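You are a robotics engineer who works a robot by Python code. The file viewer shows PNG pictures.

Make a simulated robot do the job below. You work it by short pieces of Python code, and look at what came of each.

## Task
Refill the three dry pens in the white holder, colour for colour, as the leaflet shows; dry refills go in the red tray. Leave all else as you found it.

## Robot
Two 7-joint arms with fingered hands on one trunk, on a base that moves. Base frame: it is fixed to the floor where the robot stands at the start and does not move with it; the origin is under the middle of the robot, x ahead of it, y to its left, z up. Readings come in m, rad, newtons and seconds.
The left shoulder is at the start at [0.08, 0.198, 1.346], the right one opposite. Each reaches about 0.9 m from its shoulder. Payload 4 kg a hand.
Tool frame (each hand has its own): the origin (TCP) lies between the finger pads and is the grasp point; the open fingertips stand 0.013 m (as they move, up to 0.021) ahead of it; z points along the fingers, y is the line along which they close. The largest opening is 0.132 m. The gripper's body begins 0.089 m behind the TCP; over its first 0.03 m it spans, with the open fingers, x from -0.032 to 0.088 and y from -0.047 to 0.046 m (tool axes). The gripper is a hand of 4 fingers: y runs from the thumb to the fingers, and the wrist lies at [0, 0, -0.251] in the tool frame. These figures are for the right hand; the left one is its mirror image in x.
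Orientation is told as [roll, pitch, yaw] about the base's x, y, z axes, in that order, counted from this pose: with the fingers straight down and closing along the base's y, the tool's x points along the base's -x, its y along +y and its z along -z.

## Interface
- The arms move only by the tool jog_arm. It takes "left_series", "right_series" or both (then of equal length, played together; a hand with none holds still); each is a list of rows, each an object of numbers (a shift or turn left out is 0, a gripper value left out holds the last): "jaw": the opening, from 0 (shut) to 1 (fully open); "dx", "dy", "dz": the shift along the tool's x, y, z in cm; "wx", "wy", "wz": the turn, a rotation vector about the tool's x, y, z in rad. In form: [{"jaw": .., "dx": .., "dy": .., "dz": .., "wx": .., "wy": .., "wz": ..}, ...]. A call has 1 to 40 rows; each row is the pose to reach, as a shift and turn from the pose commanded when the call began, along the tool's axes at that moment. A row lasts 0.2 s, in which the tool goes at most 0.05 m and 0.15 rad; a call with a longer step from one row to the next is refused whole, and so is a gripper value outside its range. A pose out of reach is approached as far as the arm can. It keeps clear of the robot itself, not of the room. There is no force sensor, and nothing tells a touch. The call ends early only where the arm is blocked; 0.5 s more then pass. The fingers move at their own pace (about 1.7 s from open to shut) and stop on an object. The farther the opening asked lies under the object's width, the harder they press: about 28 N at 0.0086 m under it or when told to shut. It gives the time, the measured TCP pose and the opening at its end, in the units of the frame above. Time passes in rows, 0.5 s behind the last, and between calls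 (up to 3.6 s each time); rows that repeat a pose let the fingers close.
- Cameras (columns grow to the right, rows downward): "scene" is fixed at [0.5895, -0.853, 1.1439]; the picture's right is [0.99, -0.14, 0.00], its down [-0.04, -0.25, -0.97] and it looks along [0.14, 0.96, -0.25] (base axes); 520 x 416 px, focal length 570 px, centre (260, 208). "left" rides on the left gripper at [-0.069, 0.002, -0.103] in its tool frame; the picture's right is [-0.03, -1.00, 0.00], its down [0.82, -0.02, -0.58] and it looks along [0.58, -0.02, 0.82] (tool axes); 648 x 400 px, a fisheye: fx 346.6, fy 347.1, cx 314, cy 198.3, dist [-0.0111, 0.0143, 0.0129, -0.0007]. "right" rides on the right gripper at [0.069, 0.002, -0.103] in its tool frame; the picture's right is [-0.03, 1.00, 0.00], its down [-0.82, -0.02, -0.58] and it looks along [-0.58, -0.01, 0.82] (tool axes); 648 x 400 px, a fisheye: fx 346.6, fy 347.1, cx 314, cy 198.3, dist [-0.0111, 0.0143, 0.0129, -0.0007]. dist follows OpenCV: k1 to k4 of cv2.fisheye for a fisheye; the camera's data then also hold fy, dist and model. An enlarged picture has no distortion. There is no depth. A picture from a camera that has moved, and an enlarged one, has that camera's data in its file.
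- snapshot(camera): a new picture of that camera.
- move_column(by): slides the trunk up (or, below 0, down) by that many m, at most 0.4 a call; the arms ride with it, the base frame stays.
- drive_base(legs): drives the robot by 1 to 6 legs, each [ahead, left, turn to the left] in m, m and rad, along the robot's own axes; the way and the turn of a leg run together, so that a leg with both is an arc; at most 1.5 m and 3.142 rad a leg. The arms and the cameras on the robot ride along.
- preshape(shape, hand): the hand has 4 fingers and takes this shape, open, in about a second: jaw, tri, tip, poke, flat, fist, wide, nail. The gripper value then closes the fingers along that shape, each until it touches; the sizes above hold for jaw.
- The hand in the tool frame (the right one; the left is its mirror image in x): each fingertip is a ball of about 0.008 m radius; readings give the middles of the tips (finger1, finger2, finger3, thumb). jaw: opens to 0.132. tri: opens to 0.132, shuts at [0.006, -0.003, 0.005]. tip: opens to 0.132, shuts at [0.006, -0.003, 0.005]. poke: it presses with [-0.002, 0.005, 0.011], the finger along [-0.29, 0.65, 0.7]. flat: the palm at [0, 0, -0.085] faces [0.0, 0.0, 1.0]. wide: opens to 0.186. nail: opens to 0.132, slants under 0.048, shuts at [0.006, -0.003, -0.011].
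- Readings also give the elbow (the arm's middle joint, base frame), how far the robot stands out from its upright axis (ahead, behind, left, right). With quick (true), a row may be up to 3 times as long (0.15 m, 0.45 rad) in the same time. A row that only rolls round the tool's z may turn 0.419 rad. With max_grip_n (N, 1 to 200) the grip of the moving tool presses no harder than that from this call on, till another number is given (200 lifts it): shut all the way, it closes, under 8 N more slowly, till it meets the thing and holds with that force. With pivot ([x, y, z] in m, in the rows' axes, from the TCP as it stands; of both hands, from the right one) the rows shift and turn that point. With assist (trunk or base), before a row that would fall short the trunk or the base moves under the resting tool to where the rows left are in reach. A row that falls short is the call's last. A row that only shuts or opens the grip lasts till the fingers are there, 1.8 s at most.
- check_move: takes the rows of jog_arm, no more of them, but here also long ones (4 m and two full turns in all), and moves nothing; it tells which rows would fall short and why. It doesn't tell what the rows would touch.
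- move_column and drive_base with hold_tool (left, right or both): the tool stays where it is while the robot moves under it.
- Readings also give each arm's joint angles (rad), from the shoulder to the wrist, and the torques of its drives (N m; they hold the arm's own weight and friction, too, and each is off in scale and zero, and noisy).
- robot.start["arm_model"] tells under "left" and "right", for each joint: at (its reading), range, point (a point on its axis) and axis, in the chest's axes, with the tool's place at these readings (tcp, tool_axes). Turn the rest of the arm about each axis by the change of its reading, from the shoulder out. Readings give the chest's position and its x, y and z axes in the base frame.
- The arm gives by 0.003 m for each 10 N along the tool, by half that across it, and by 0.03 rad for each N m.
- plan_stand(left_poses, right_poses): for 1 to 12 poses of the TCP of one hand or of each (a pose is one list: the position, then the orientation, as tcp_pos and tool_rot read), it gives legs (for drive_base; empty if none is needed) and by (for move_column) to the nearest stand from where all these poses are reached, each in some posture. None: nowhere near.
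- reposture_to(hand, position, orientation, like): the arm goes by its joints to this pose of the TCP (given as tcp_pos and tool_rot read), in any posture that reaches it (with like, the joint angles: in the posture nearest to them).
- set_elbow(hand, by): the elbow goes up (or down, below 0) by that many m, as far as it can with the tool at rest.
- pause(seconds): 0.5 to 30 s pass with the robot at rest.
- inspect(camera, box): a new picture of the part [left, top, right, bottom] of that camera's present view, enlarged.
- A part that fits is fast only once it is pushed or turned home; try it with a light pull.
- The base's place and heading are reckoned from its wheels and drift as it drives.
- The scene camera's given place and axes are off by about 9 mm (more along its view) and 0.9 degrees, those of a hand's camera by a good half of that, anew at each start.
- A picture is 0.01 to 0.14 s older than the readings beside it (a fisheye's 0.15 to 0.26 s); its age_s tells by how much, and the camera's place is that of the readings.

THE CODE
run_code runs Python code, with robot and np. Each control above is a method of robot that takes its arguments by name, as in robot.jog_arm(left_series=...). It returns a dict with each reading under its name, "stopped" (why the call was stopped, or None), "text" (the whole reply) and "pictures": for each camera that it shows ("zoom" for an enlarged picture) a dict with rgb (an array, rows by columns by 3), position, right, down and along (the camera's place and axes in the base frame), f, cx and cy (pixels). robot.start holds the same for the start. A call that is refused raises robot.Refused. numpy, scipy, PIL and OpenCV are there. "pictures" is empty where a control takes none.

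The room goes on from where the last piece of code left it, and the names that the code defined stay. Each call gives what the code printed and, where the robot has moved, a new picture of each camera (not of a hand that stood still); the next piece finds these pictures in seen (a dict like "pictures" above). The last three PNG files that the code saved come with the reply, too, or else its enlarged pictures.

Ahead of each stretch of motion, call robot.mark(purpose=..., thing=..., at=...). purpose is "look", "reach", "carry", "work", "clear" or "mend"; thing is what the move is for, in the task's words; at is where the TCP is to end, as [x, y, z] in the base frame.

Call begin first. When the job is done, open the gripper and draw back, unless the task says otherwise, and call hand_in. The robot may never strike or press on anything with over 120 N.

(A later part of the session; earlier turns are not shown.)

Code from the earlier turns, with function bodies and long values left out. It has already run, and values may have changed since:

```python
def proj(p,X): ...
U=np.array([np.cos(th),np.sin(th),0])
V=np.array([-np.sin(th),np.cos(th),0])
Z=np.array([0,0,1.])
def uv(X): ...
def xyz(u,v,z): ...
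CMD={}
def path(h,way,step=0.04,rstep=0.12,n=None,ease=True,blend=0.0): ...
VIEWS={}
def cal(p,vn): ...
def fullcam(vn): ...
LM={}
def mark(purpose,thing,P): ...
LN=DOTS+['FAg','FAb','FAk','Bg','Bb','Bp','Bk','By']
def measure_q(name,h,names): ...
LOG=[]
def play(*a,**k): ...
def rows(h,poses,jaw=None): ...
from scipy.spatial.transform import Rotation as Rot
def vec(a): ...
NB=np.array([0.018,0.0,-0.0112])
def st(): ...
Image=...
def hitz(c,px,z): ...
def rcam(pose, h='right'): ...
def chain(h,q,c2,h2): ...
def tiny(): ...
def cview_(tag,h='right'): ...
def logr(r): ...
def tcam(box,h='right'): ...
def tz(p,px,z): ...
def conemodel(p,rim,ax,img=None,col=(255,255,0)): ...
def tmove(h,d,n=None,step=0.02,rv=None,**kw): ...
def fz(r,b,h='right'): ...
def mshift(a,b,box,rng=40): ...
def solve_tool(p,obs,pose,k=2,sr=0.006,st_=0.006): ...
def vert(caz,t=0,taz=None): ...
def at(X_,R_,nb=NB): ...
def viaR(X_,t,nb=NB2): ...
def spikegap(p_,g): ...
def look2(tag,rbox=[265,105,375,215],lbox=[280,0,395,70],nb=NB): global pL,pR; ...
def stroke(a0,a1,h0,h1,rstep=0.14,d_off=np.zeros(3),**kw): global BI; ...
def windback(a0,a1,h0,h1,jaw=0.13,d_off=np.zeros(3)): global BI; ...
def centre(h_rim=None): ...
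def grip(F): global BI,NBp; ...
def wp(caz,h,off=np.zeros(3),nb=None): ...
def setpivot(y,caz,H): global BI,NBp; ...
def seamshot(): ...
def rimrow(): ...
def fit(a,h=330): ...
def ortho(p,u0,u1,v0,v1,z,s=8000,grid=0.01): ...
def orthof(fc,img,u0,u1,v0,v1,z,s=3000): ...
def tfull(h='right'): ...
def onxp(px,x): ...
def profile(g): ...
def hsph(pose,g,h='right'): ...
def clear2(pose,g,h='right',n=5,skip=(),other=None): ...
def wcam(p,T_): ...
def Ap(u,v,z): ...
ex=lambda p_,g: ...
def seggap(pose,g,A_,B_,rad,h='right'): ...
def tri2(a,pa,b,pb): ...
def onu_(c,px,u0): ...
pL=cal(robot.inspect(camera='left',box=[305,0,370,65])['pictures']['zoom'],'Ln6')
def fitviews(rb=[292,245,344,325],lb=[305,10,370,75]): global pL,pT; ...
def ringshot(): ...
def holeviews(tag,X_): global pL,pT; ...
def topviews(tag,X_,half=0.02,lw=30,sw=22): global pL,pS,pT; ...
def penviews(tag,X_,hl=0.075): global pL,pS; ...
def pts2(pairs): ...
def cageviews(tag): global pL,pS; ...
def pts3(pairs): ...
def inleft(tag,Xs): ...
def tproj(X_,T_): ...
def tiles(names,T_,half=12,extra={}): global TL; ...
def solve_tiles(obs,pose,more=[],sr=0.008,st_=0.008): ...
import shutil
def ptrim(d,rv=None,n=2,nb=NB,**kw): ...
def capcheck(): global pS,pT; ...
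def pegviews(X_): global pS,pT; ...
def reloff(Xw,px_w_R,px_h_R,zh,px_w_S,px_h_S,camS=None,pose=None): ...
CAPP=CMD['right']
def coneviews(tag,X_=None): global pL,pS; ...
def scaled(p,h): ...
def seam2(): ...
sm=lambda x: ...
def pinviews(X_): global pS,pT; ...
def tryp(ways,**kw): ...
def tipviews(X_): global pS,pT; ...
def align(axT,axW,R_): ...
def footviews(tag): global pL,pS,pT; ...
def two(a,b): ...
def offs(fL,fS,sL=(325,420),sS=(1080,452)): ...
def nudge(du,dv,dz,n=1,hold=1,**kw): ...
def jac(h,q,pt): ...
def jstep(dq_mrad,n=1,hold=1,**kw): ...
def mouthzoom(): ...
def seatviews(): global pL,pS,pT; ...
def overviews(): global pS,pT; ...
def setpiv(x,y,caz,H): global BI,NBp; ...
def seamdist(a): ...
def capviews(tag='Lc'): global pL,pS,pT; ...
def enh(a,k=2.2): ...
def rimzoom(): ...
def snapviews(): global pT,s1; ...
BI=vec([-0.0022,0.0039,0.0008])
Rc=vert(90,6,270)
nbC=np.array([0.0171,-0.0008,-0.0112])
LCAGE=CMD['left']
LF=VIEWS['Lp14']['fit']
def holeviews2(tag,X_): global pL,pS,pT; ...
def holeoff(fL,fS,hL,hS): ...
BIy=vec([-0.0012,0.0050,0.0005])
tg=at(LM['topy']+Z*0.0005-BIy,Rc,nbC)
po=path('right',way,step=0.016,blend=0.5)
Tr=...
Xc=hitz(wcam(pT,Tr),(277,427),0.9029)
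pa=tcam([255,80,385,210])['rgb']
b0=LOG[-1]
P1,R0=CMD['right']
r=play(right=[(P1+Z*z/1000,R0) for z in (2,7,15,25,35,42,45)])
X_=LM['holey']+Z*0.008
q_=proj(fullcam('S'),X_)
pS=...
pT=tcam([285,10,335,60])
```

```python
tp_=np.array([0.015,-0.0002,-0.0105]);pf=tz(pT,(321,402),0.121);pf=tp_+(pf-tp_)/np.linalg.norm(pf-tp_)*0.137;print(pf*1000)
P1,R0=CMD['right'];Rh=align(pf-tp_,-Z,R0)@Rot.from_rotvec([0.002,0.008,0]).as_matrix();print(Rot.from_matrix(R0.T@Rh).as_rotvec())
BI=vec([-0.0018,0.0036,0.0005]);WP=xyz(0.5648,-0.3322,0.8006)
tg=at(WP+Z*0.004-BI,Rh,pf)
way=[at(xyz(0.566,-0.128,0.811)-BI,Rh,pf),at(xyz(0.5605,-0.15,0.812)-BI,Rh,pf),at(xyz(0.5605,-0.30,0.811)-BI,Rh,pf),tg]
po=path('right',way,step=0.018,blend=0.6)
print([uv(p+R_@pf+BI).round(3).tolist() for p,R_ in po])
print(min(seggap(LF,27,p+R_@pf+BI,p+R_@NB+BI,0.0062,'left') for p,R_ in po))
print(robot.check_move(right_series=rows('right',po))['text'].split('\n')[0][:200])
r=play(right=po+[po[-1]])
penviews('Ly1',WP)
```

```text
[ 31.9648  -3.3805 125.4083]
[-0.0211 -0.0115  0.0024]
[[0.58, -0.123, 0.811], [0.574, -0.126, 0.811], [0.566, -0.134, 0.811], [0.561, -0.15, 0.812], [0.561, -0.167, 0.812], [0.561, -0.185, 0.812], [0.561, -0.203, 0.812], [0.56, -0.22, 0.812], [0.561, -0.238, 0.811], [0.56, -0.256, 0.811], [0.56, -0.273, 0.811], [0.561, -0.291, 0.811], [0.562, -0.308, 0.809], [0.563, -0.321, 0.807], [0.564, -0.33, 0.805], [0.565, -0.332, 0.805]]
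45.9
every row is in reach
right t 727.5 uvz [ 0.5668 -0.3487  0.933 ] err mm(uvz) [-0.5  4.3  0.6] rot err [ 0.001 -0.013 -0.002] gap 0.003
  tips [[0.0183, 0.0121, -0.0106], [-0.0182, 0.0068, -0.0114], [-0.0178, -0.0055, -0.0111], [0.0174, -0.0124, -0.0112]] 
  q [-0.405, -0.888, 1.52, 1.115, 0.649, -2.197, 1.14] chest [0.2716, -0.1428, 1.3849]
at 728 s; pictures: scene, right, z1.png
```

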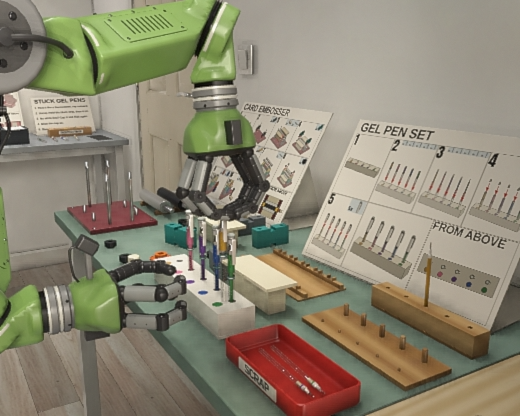

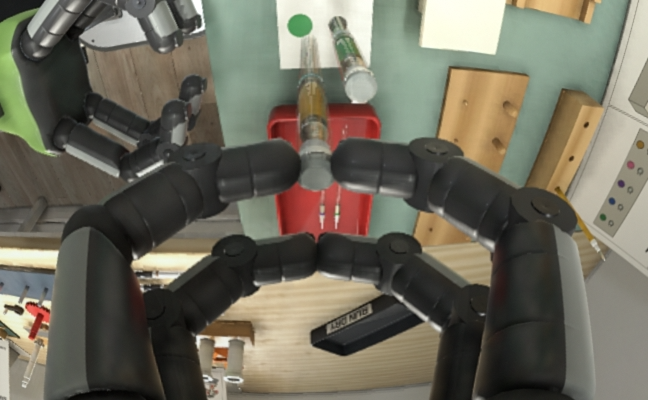

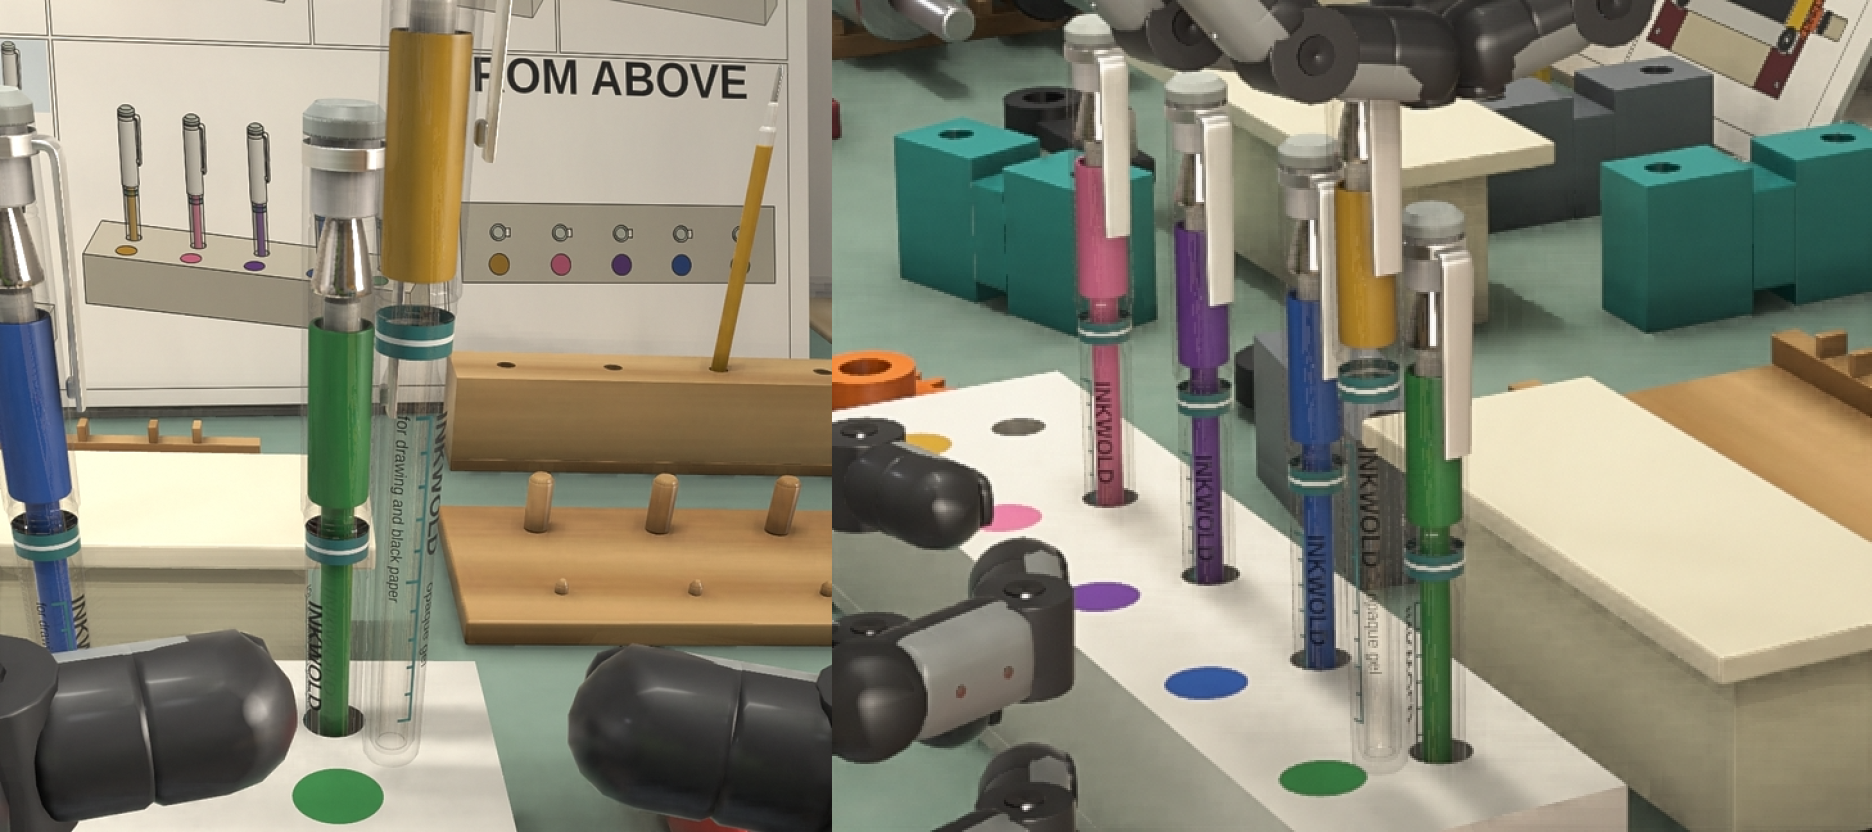

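```python
Xs=pts2([((392,741),(1380,751)),((431.5,34),(1363,183)),((415,332),(1369,386))])
ax=Xs[1]-Xs[0];ax/=np.linalg.norm(ax);print('axis',np.round([ax@U,ax@V],4));FT=Xs[0]-ax*0.0028;print('foot',uv(FT),uv(Xs[1]-ax*0.108))
print('left true',uv(VIEWS['Ly1']['fit'][0]),list(VIEWS['Ly1']['obs']),uv(CMD['left'][0]));tiny()
```

```text
[ 0.5685 -0.3324  0.8077] 0.32
[ 0.5672 -0.3324  0.9136] 0.27
[ 0.5677 -0.3326  0.8773] 1.37
axis [-0.0118 -0.0006]
foot [ 0.5685 -0.3324  0.8049] [ 0.5685 -0.3324  0.8056]
left true [ 0.506  -0.3296  0.8429] ['dotg', 'dotk', 'doty', 'FAb', 'FAk', 'Bp', 'Bk', 'By'] [ 0.5036 -0.3355  0.8438]
at 728 s; pictures: z0.png
```

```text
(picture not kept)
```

```python
P1,R0=CMD['right'];pf=R0.T@(xyz(0.5685,-0.3324,0.8053)-BI-P1)
Rn=align(-R0.T@ax,-Z,R0);tg=at(xyz(0.5652,-0.3323,0.8001)-BI,Rn,pf)
poR=path('right',[(tg[0]+Z*0.002,Rn),tg],n=4);poL=path('left',[LCAGE],n=6)
mark('reach','yellow barrel',LCAGE[0]);b0=LOG[-1]
r=play(right=poR,left=poL+[poL[-1]]);print(fz(r,b0))
cageviews('Ly2')
```

```text
left t 729.4 uvz [ 0.5738 -0.3325  0.8454] err mm(uvz) [2.2 6.  0.6] rot err [ 0.004 -0.002  0.002] gap 0.0269
  tips [[-0.0176, 0.0214, -0.0112], [0.0178, 0.0208, -0.0111], [0.0174, -0.0202, -0.0105], [-0.018, -0.0213, -0.0106]] 
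  q [-1.408, -0.103, 0.461, 0.496, 0.918, 1.695, 0.227] chest [0.2716, -0.1427, 1.3849]
right t 729.4 uvz [ 0.5627 -0.3482  0.9282] err mm(uvz) [-2.7  4.6  1. ] rot err [-0.003 -0.015 -0.003] gap 0.0031
  tips [[0.0183, 0.0121, -0.0106], [-0.0182, 0.0068, -0.0114], [-0.0178, -0.0055, -0.0111], [0.0174, -0.0124, -0.0112]] 
  q [-0.407, -0.885, 1.515, 1.103, 0.648, -2.194, 1.141] chest [0.2716, -0.1427, 1.3849]
[ 0.13  0.44 -0.02 -0.13  0.09 -0.04  0.03]
left true [ 0.5754 -0.3346  0.846 ]
at 729 s; pictures: scene, right, left, z1.png
```

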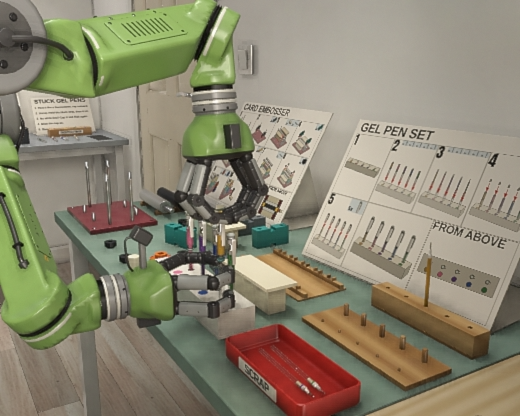

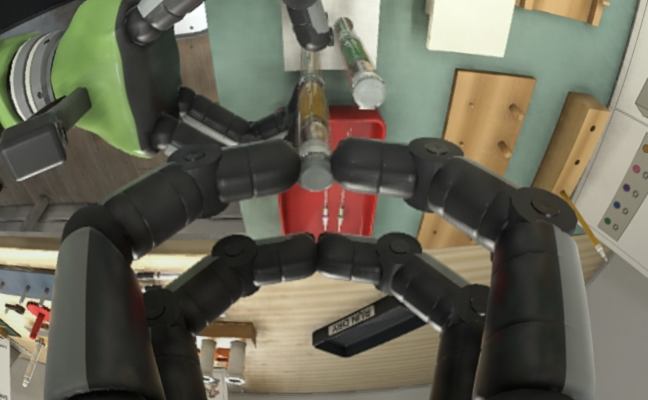

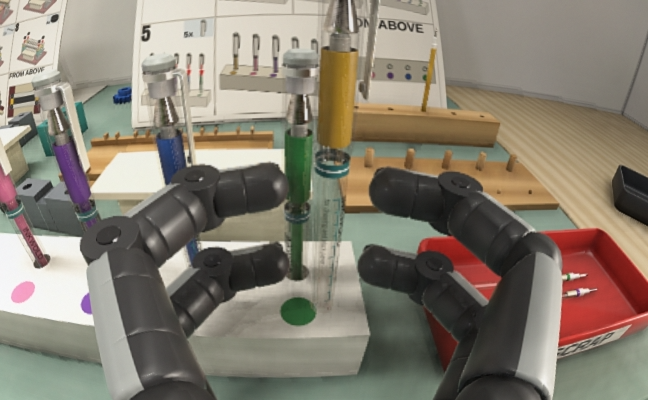

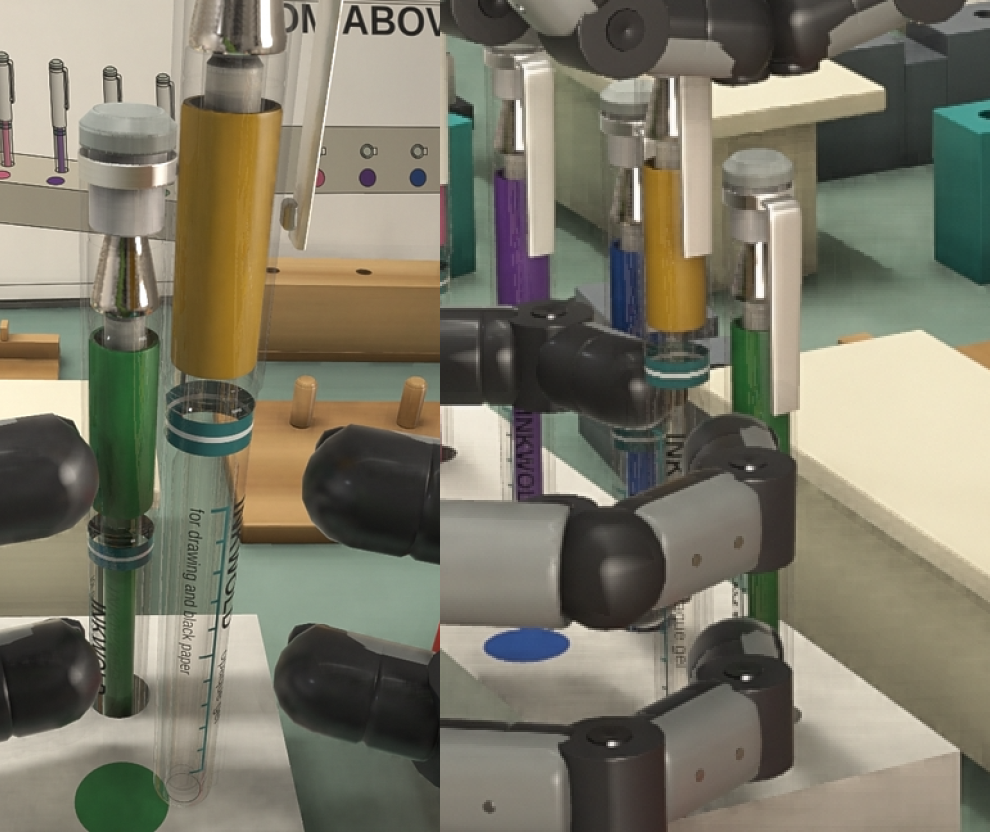

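```python
Xs=pts3([((232.5,104),(672,162)),((209.5,420),(677,369))]);inleft('Ly2',Xs);print(list(VIEWS['Ly2']['obs']))
print(uv(hitz(pL,((184+200)*648/832,788*648/832),0.8034)));tiny()
```

```text
[ 0.5634 -0.3341  0.9094] tool [-63.3  -1.  -12.4]
[ 0.5637 -0.3343  0.8731] tool [-27.   -0.8 -11.8]
['dotk', 'FAb', 'Bp', 'Bk', 'By']
[ 0.5622 -0.3346  0.8034]
at 729 s; pictures: z0.png
```

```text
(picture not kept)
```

```python
PL,RL=CMD['left'];tgl=(PL+RL@np.array([0,-0.0002,-0.0026]),RL)
r=play(left=[tgl,tgl],quiet=True);print(uv(np.array(r['left_tcp_pos'])))
r=play(left=[CMD['left']],ljaw=0.0,max_grip_n=20)
cageviews('Ly3')
```

```text
[ 0.5706 -0.3319  0.8444]
left t 731.8 uvz [ 0.5708 -0.3318  0.8445] err mm(uvz) [ 1.9  6.7 -0.3] rot err [ 0.002 -0.002  0.005] gap 0.0062
  tips [[-0.018, 0.0094, -0.0121], [0.0175, 0.0094, -0.0115], [0.0183, -0.0106, -0.0112], [-0.0185, -0.0112, -0.0112]] 
  q [-1.417, -0.108, 0.464, 0.499, 0.922, 1.705, 0.222] chest [0.2717, -0.1428, 1.3849]
left true [ 0.5726 -0.3332  0.8453]
at 732 s; pictures: scene, left, z1.png
```

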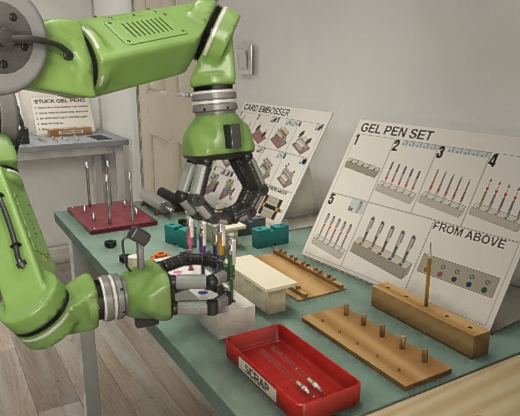

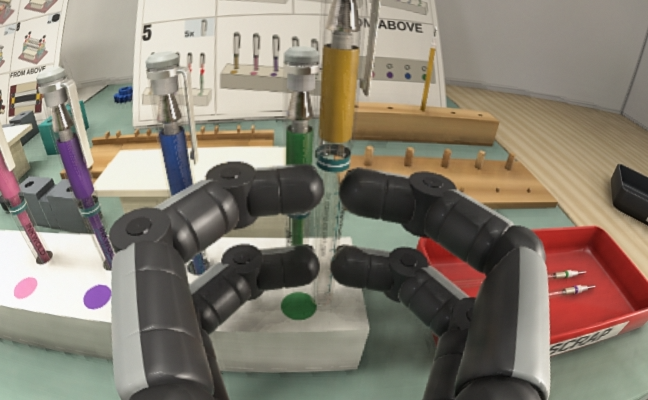

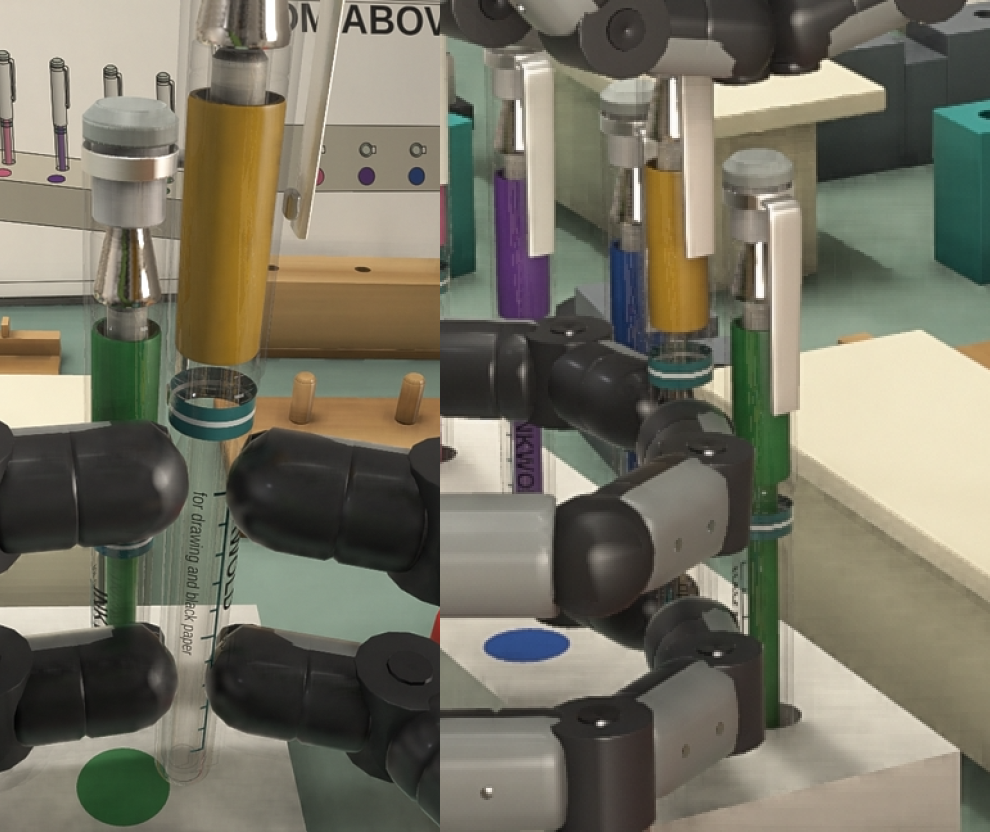

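```python
Xs=pts3([((236,95),(675,162)),((212,405),(680,369))]);inleft('Ly3',Xs)
CBt=Xs[0]+Z*0.005;CBt[2]=0.9142;BI=vec([-0.0020,0.0039,0.0003]);NBp=NB+np.array([0,-0.001,0])
tg=wp(90,12.0);tg=at(tg[0]+tg[1]@NB,tg[1]@Rot.from_rotvec([0.002,0.010,0]).as_matrix())
mark('reach','yellow cap',tg[0])
po=[CMD['right']]+path('right',[tg],n=4)
r=play(right=po+[po[-1]]*2,rjaw=0.15)
tiles(['topg','pin1','peg1','cBR','cFR','ty','bc1','pin2','peg2','pin5'],(CMD['right'][0]+BI,CMD['right'][1]));shutil.copy('z1.png','z2.png')
pT=tcam([255,80,385,260]);Image.fromarray(pT['rgb']).save('z1.png');s0=ringshot();sY=s0.copy()
```

```text
[ 0.5643 -0.3333  0.909 ] tool [-63.6  -1.6  -8.5]
[ 0.5646 -0.3335  0.8726] tool [-27.2  -1.2  -8.1]
right t 734.4 uvz [ 0.5645 -0.3501  0.9156] err mm(uvz) [-2.8  5.   1.1] rot err [-0.004 -0.011 -0.004] gap 0.0181
  tips [[0.018, 0.0182, -0.011], [-0.0178, 0.018, -0.0101], [-0.0186, -0.0177, -0.0099], [0.0176, -0.0178, -0.0095]] 
  q [-0.295, -0.894, 1.471, 1.138, 0.724, -2.112, 1.002] chest [0.2718, -0.1427, 1.3849]
at 734 s; pictures: scene, right, z2.png, z1.png
```

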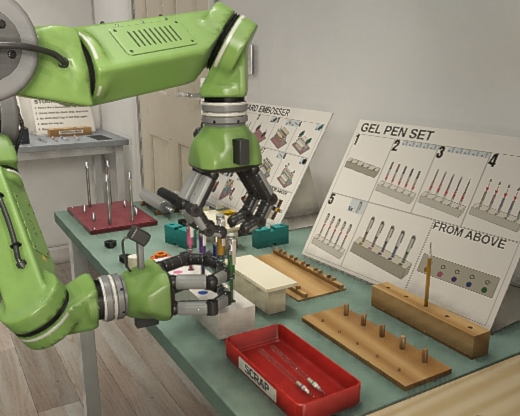

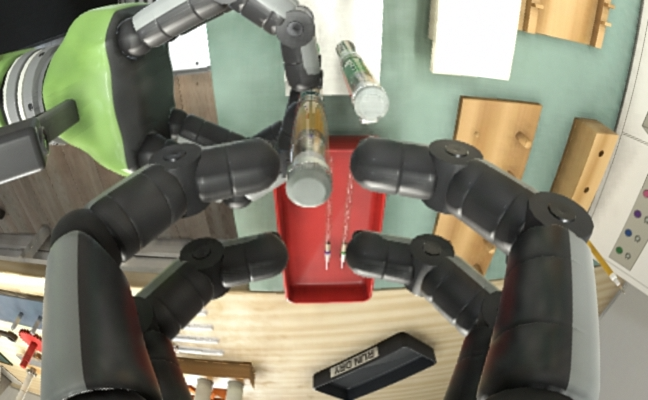

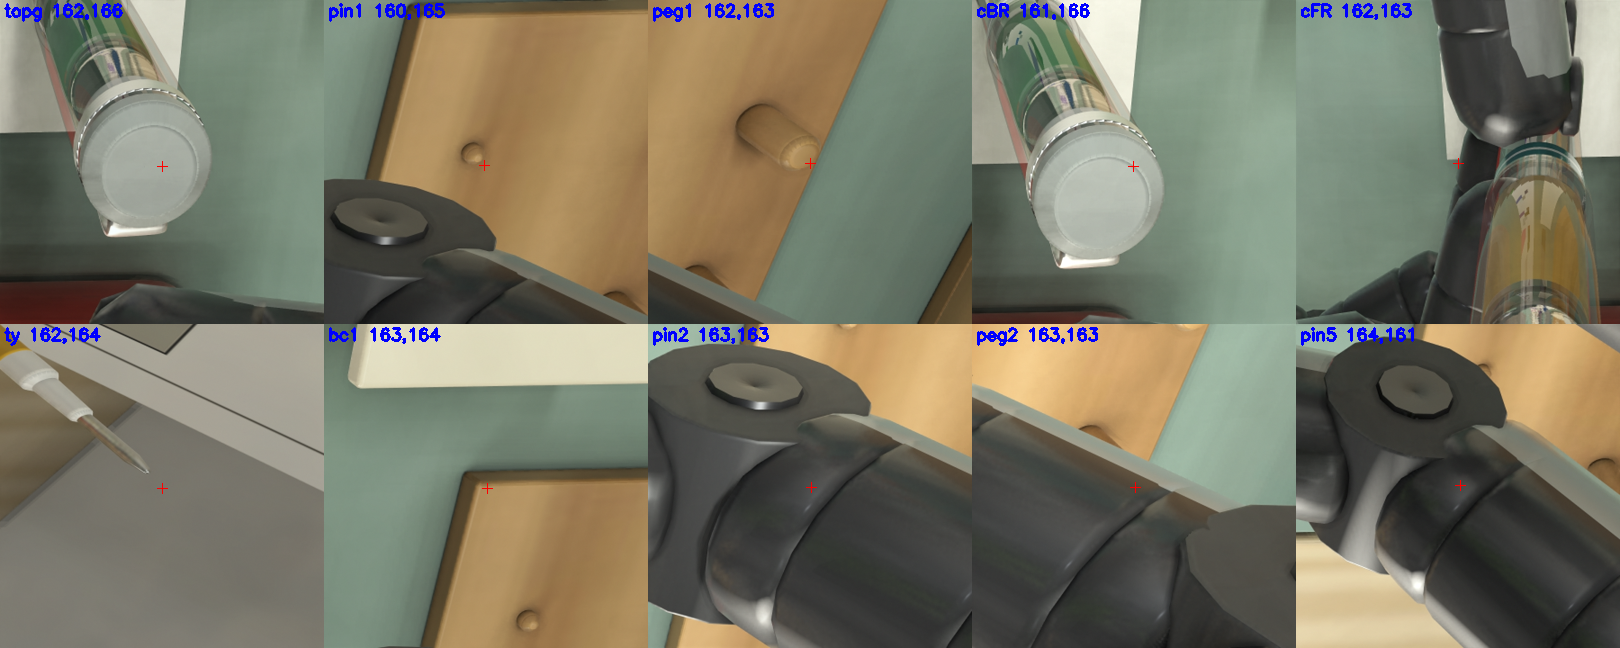

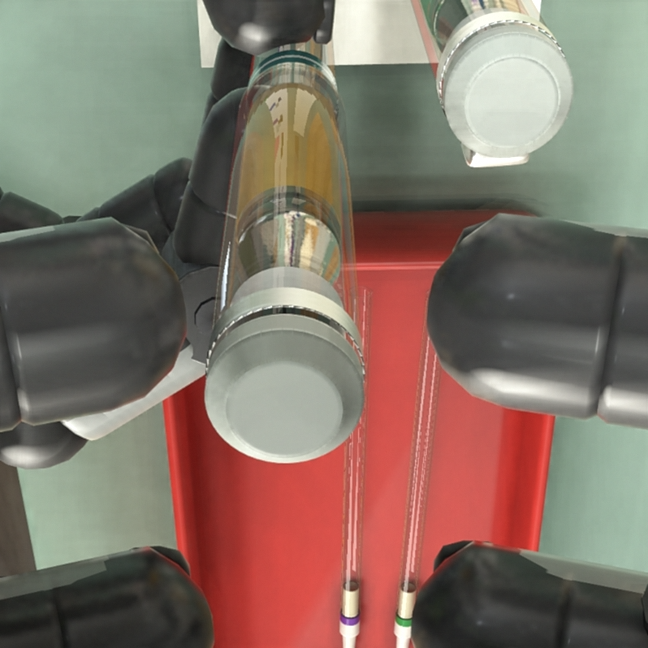

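```python
Tr=solve_tiles(dict(topg=(148,169),pin1=(150,155),peg1=(150,154),cFR=(151,161),ty=(148,149)),CMD['right'])
Xc=hitz(wcam(pT,Tr),(285,410),0.9377);c_=Tr[1].T@(Xc-Z*0.011-Tr[0])*1000;print('top',uv(Xc),'tool',(Tr[1].T@(Xc-Tr[0])*1000).round(1),'at balls',c_.round(1));tiny()
```

```text
pinch true [ 0.5667 -0.3331  0.926 ] minus cmd [-0.6  4.1  0.1] rot [-0.006  -0.0072  0.0043] res [0.29 0.55 0.22 0.15 0.24]
top [ 0.5648 -0.3343  0.9377] tool [ 16.8  -1.9 -22.9] at balls [ 16.8  -2.  -11.9]
at 734 s; pictures: z0.png
```

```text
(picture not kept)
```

```python
mark('work','yellow cap',CMD['right'][0]+Z*0.009)
r=ptrim([-0.9,-0.8,0],n=1,quiet=True)
t=grip(30);b0=LOG[-1];s0=ringshot();pA=tcam([255,80,385,260])['rgb']
P0,R0=CMD['right']
po=[(P0+Z*d/1000,R0) for d in (2,4,6,8,9.5,9.5)]
r=play(right=po);print(fz(r,b0),fz(r,b0,'left'))
s1=ringshot();pT=tcam([255,80,385,260]);Image.fromarray(np.hstack([pA[:,100:500],pT['rgb'][:,100:500],np.pad(s0,((0,168),(0,0),(0,0))),np.pad(s1,((0,168),(0,0),(0,0)))])).save('z1.png')
print(mshift(s0,s1,(90,280,310,380)))
```

```text
tips [[17.1, 10.4, -11.4], [-18.2, 4.8, -13.3], [-17.7, -4.8, -13.5], [18.4, -14.2, -11.2]]
right t 738.4 uvz [ 0.5636 -0.3512  0.9257] err mm(uvz) [-2.9  4.8  1.7] rot err [-0.001 -0.014 -0.003] gap 0.0019
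  tips [[0.0179, 0.0097, -0.0101], [-0.0182, 0.0048, -0.0133], [-0.0177, -0.0048, -0.0135], [0.0182, -0.0121, -0.0111]] 
  q [-0.297, -0.894, 1.468, 1.175, 0.75, -2.159, 1.031] chest [0.2718, -0.1428, 1.3849]
[ 0.09 -0.68 -0.76 -0.61  0.07 -0.19 -0.03] [-0.31  0.99  0.03 -0.01 -0.19  0.23 -0.04]
(-6, -17, 0.97)
at 738 s; pictures: scene, right, left, z1.png
```

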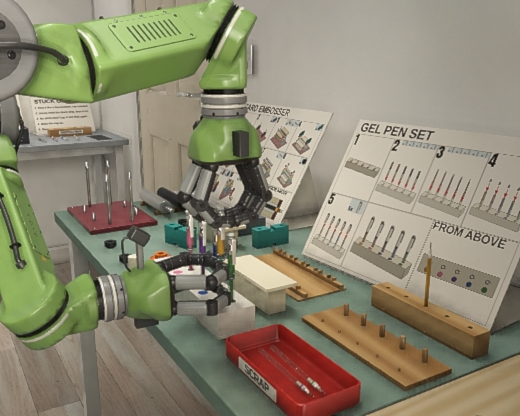

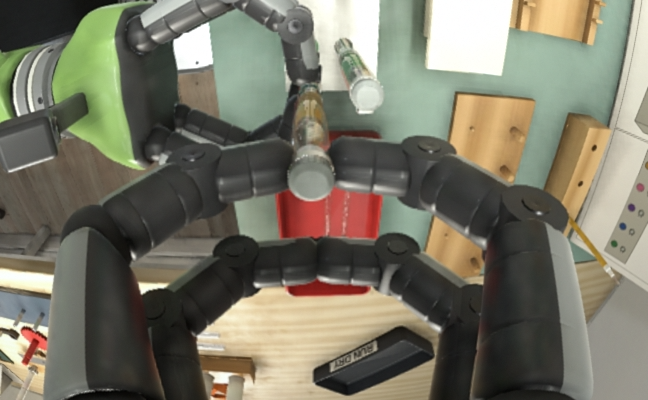

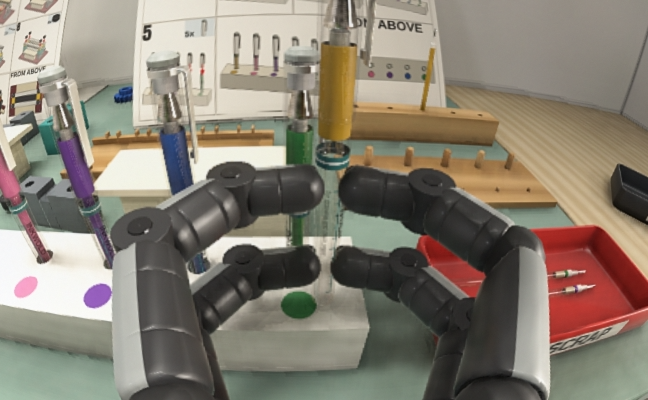

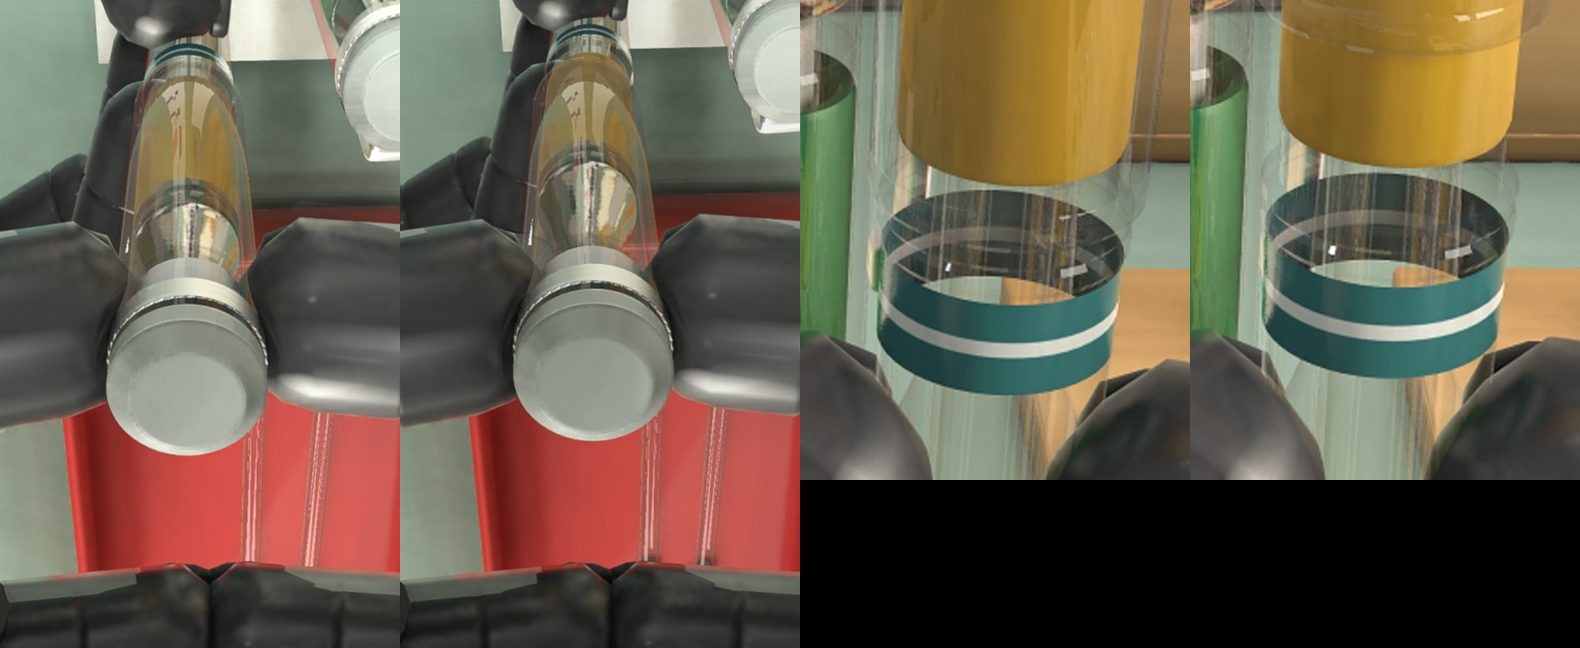

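```python
mark('carry','yellow cap',CAPP[0])
r=play(right=[CMD['right']],rjaw=0.0,max_grip_n=7,quiet=True)
P1,R0=CMD['right'];po=path('right',[(P1+Z*0.053,R0)],step=0.013)
r=play(right=po)
pT=tcam([265,60,375,230]);q_=proj(fullcam('S'),xyz(0.565,-0.332,0.945))
pS=scaled(cal(robot.inspect(camera='scene',box=[int(q_[0])-25,int(q_[1])-30,int(q_[0])+25,int(q_[1])+30])['pictures']['zoom'],'S'),648)
Image.fromarray(np.hstack([pT['rgb'],pS['rgb']])).save('z1.png')
```

```text
right t 741.7 uvz [ 0.5643 -0.3519  0.9776] err mm(uvz) [-2.2  4.1  0.6] rot err [-0.003 -0.011 -0.003] gap 0.0036
  tips [[0.0179, 0.0097, -0.0101], [-0.0179, 0.0064, -0.0115], [-0.018, -0.006, -0.0109], [0.0177, -0.0144, -0.0098]] 
  q [-0.293, -0.976, 1.653, 1.168, 0.857, -2.325, 1.133] chest [0.2718, -0.1428, 1.3849]
at 742 s; pictures: scene, right, left, z1.png
```

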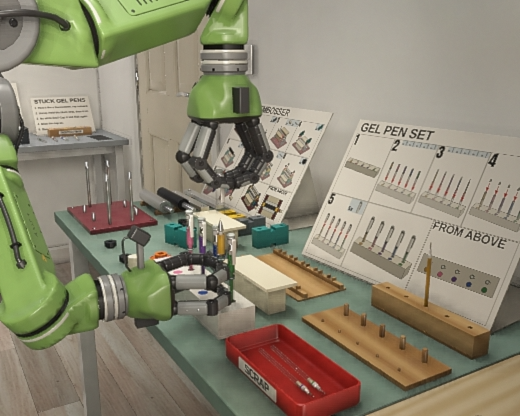

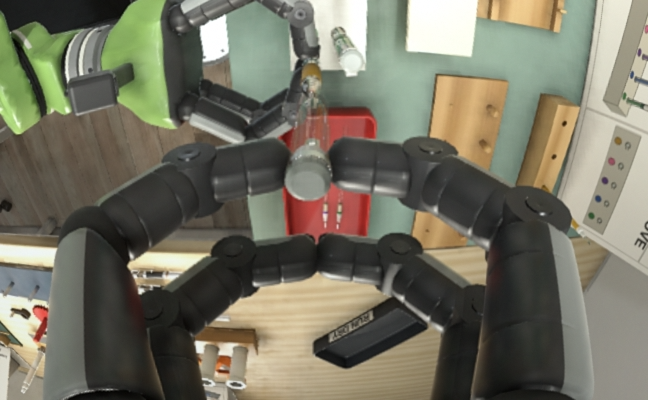

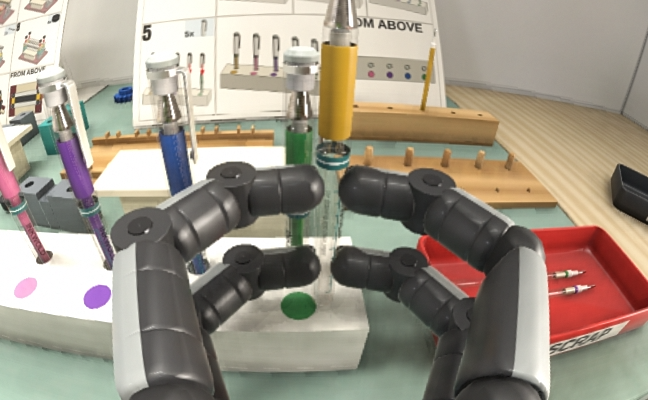

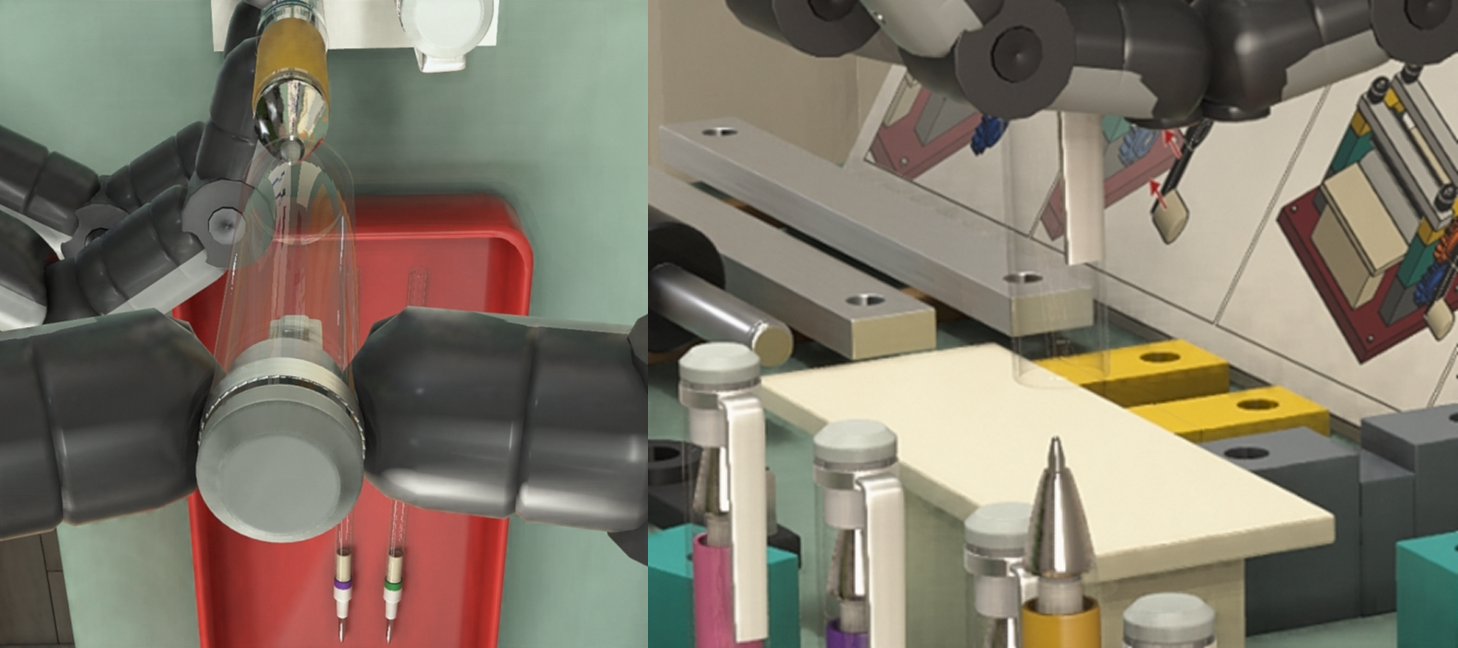

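```python
rimT=tz(pT,(300,190),0.040);topT=tz(pT,(279,482),-0.020);print(rimT*1000,topT*1000)
Ri=align(rimT-topT,-Z,vert(90))@Rot.from_rotvec([0.0,0.004,0]).as_matrix()
BIp=vec([-0.0028,0.0045,0.004]);P1,R0=CMD['right']
tg=at(LM['peg1']+Z*0.007-BIp,Ri,rimT)
po=path('right',[(P1+vec([0.06,-0.025,0.0]),R0),(tg[0]+vec([-0.01,0.004,0.05]),tg[1]),tg],step=0.028,blend=0.9)
r=play(right=po+[po[-1]])
pegviews(LM['peg1']);pS=scaled(pS,648)
```

```text
[18.0632 -0.6748 40.    ] [ 17.5003  -2.2176 -20.    ]
right t 745.0 uvz [ 0.7467 -0.409   0.8318] err mm(uvz) [-0.4  6.1  2.5] rot err [-0.001 -0.013 -0.004] gap 0.0034
  tips [[0.0179, 0.0097, -0.0101], [-0.0179, 0.0064, -0.0115], [-0.0178, -0.0057, -0.0113], [0.0178, -0.0126, -0.0104]] 
  q [-0.073, 0.11, 0.803, 0.578, 0.56, -1.817, 0.628] chest [0.2735, -0.1426, 1.3847]
at 745 s; pictures: scene, right, z1.png
```

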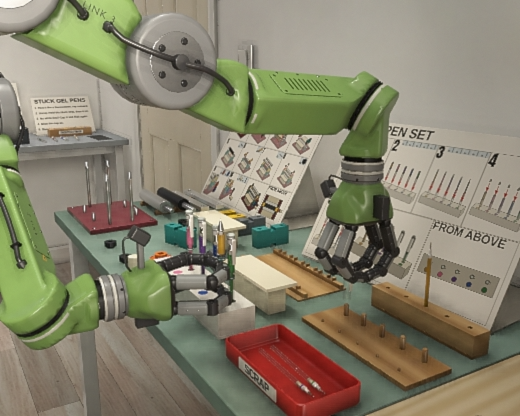

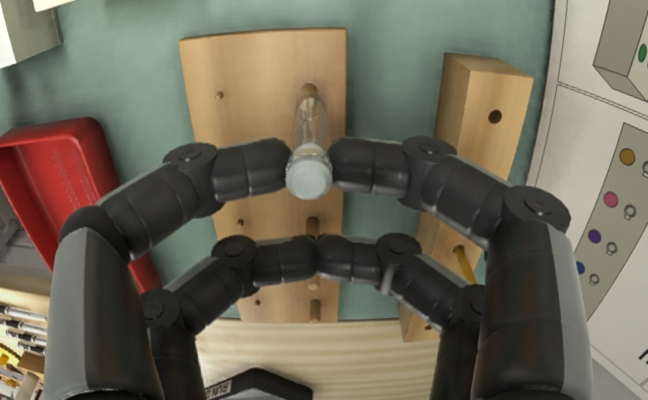

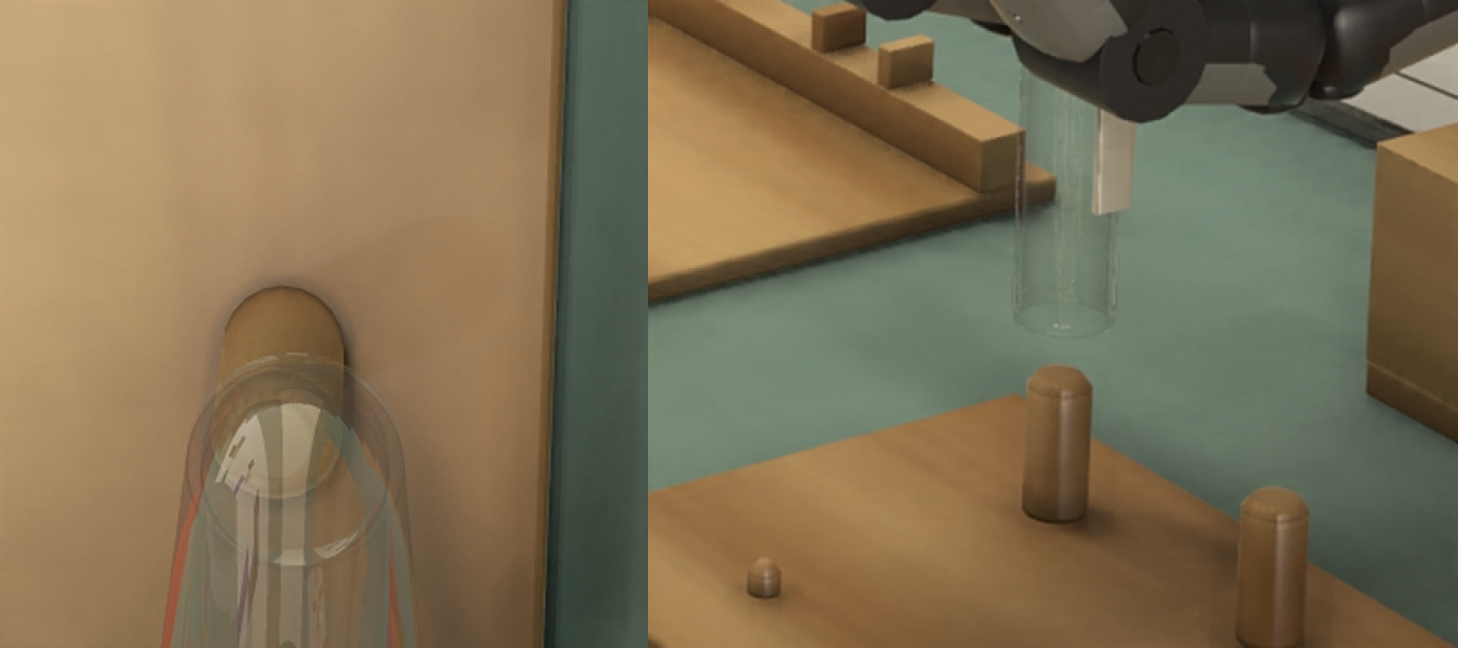

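```python
d_=reloff(LM['peg1'],(276,443),(297,459),0.040,(1058-648,372),(1064-648,319))
P1,R0=CMD['right'];b0=LOG[-1];dl=-d_*[1,1,0]*0.6;D=d_[2]+0.0186-0.0005
po=[(P1+dl*s-Z*D*z,R0) for s,z in ((0.7,0.06),(1,0.2),(1,0.42),(1,0.68),(1,0.9),(1,1),(1,1))]
r=play(right=po);print(fz(r,b0))
pegviews(LM['peg1']);CAPP=CMD['right'];shutil.copy('z1.png','z2.png')
coneviews('Ly5');tightY=pL['rgb'].copy()
```

```text
held in tool [17.9 -1.8 40. ] held minus target uvz [1.55 1.21 6.1 ] res 0.06
right t 746.6 uvz [ 0.745  -0.4136  0.8067] err mm(uvz) [-1.2  2.2  1.6] rot err [-0.001 -0.013 -0.004] gap 0.0034
  tips [[0.0179, 0.0097, -0.0101], [-0.0179, 0.0064, -0.0115], [-0.0178, -0.0057, -0.0113], [0.0178, -0.0126, -0.0104]] 
  q [-0.066, 0.143, 0.712, 0.585, 0.527, -1.747, 0.59] chest [0.2735, -0.1425, 1.3847]
[ 0.54  0.03 -0.5  -0.01  0.02  0.02  0.01]
left true [ 0.5728 -0.3331  0.845 ] ['dotg', 'dotp', 'dotk', 'Bp', 'Bk', 'By']
at 747 s; pictures: scene, right, z2.png, z1.png
```

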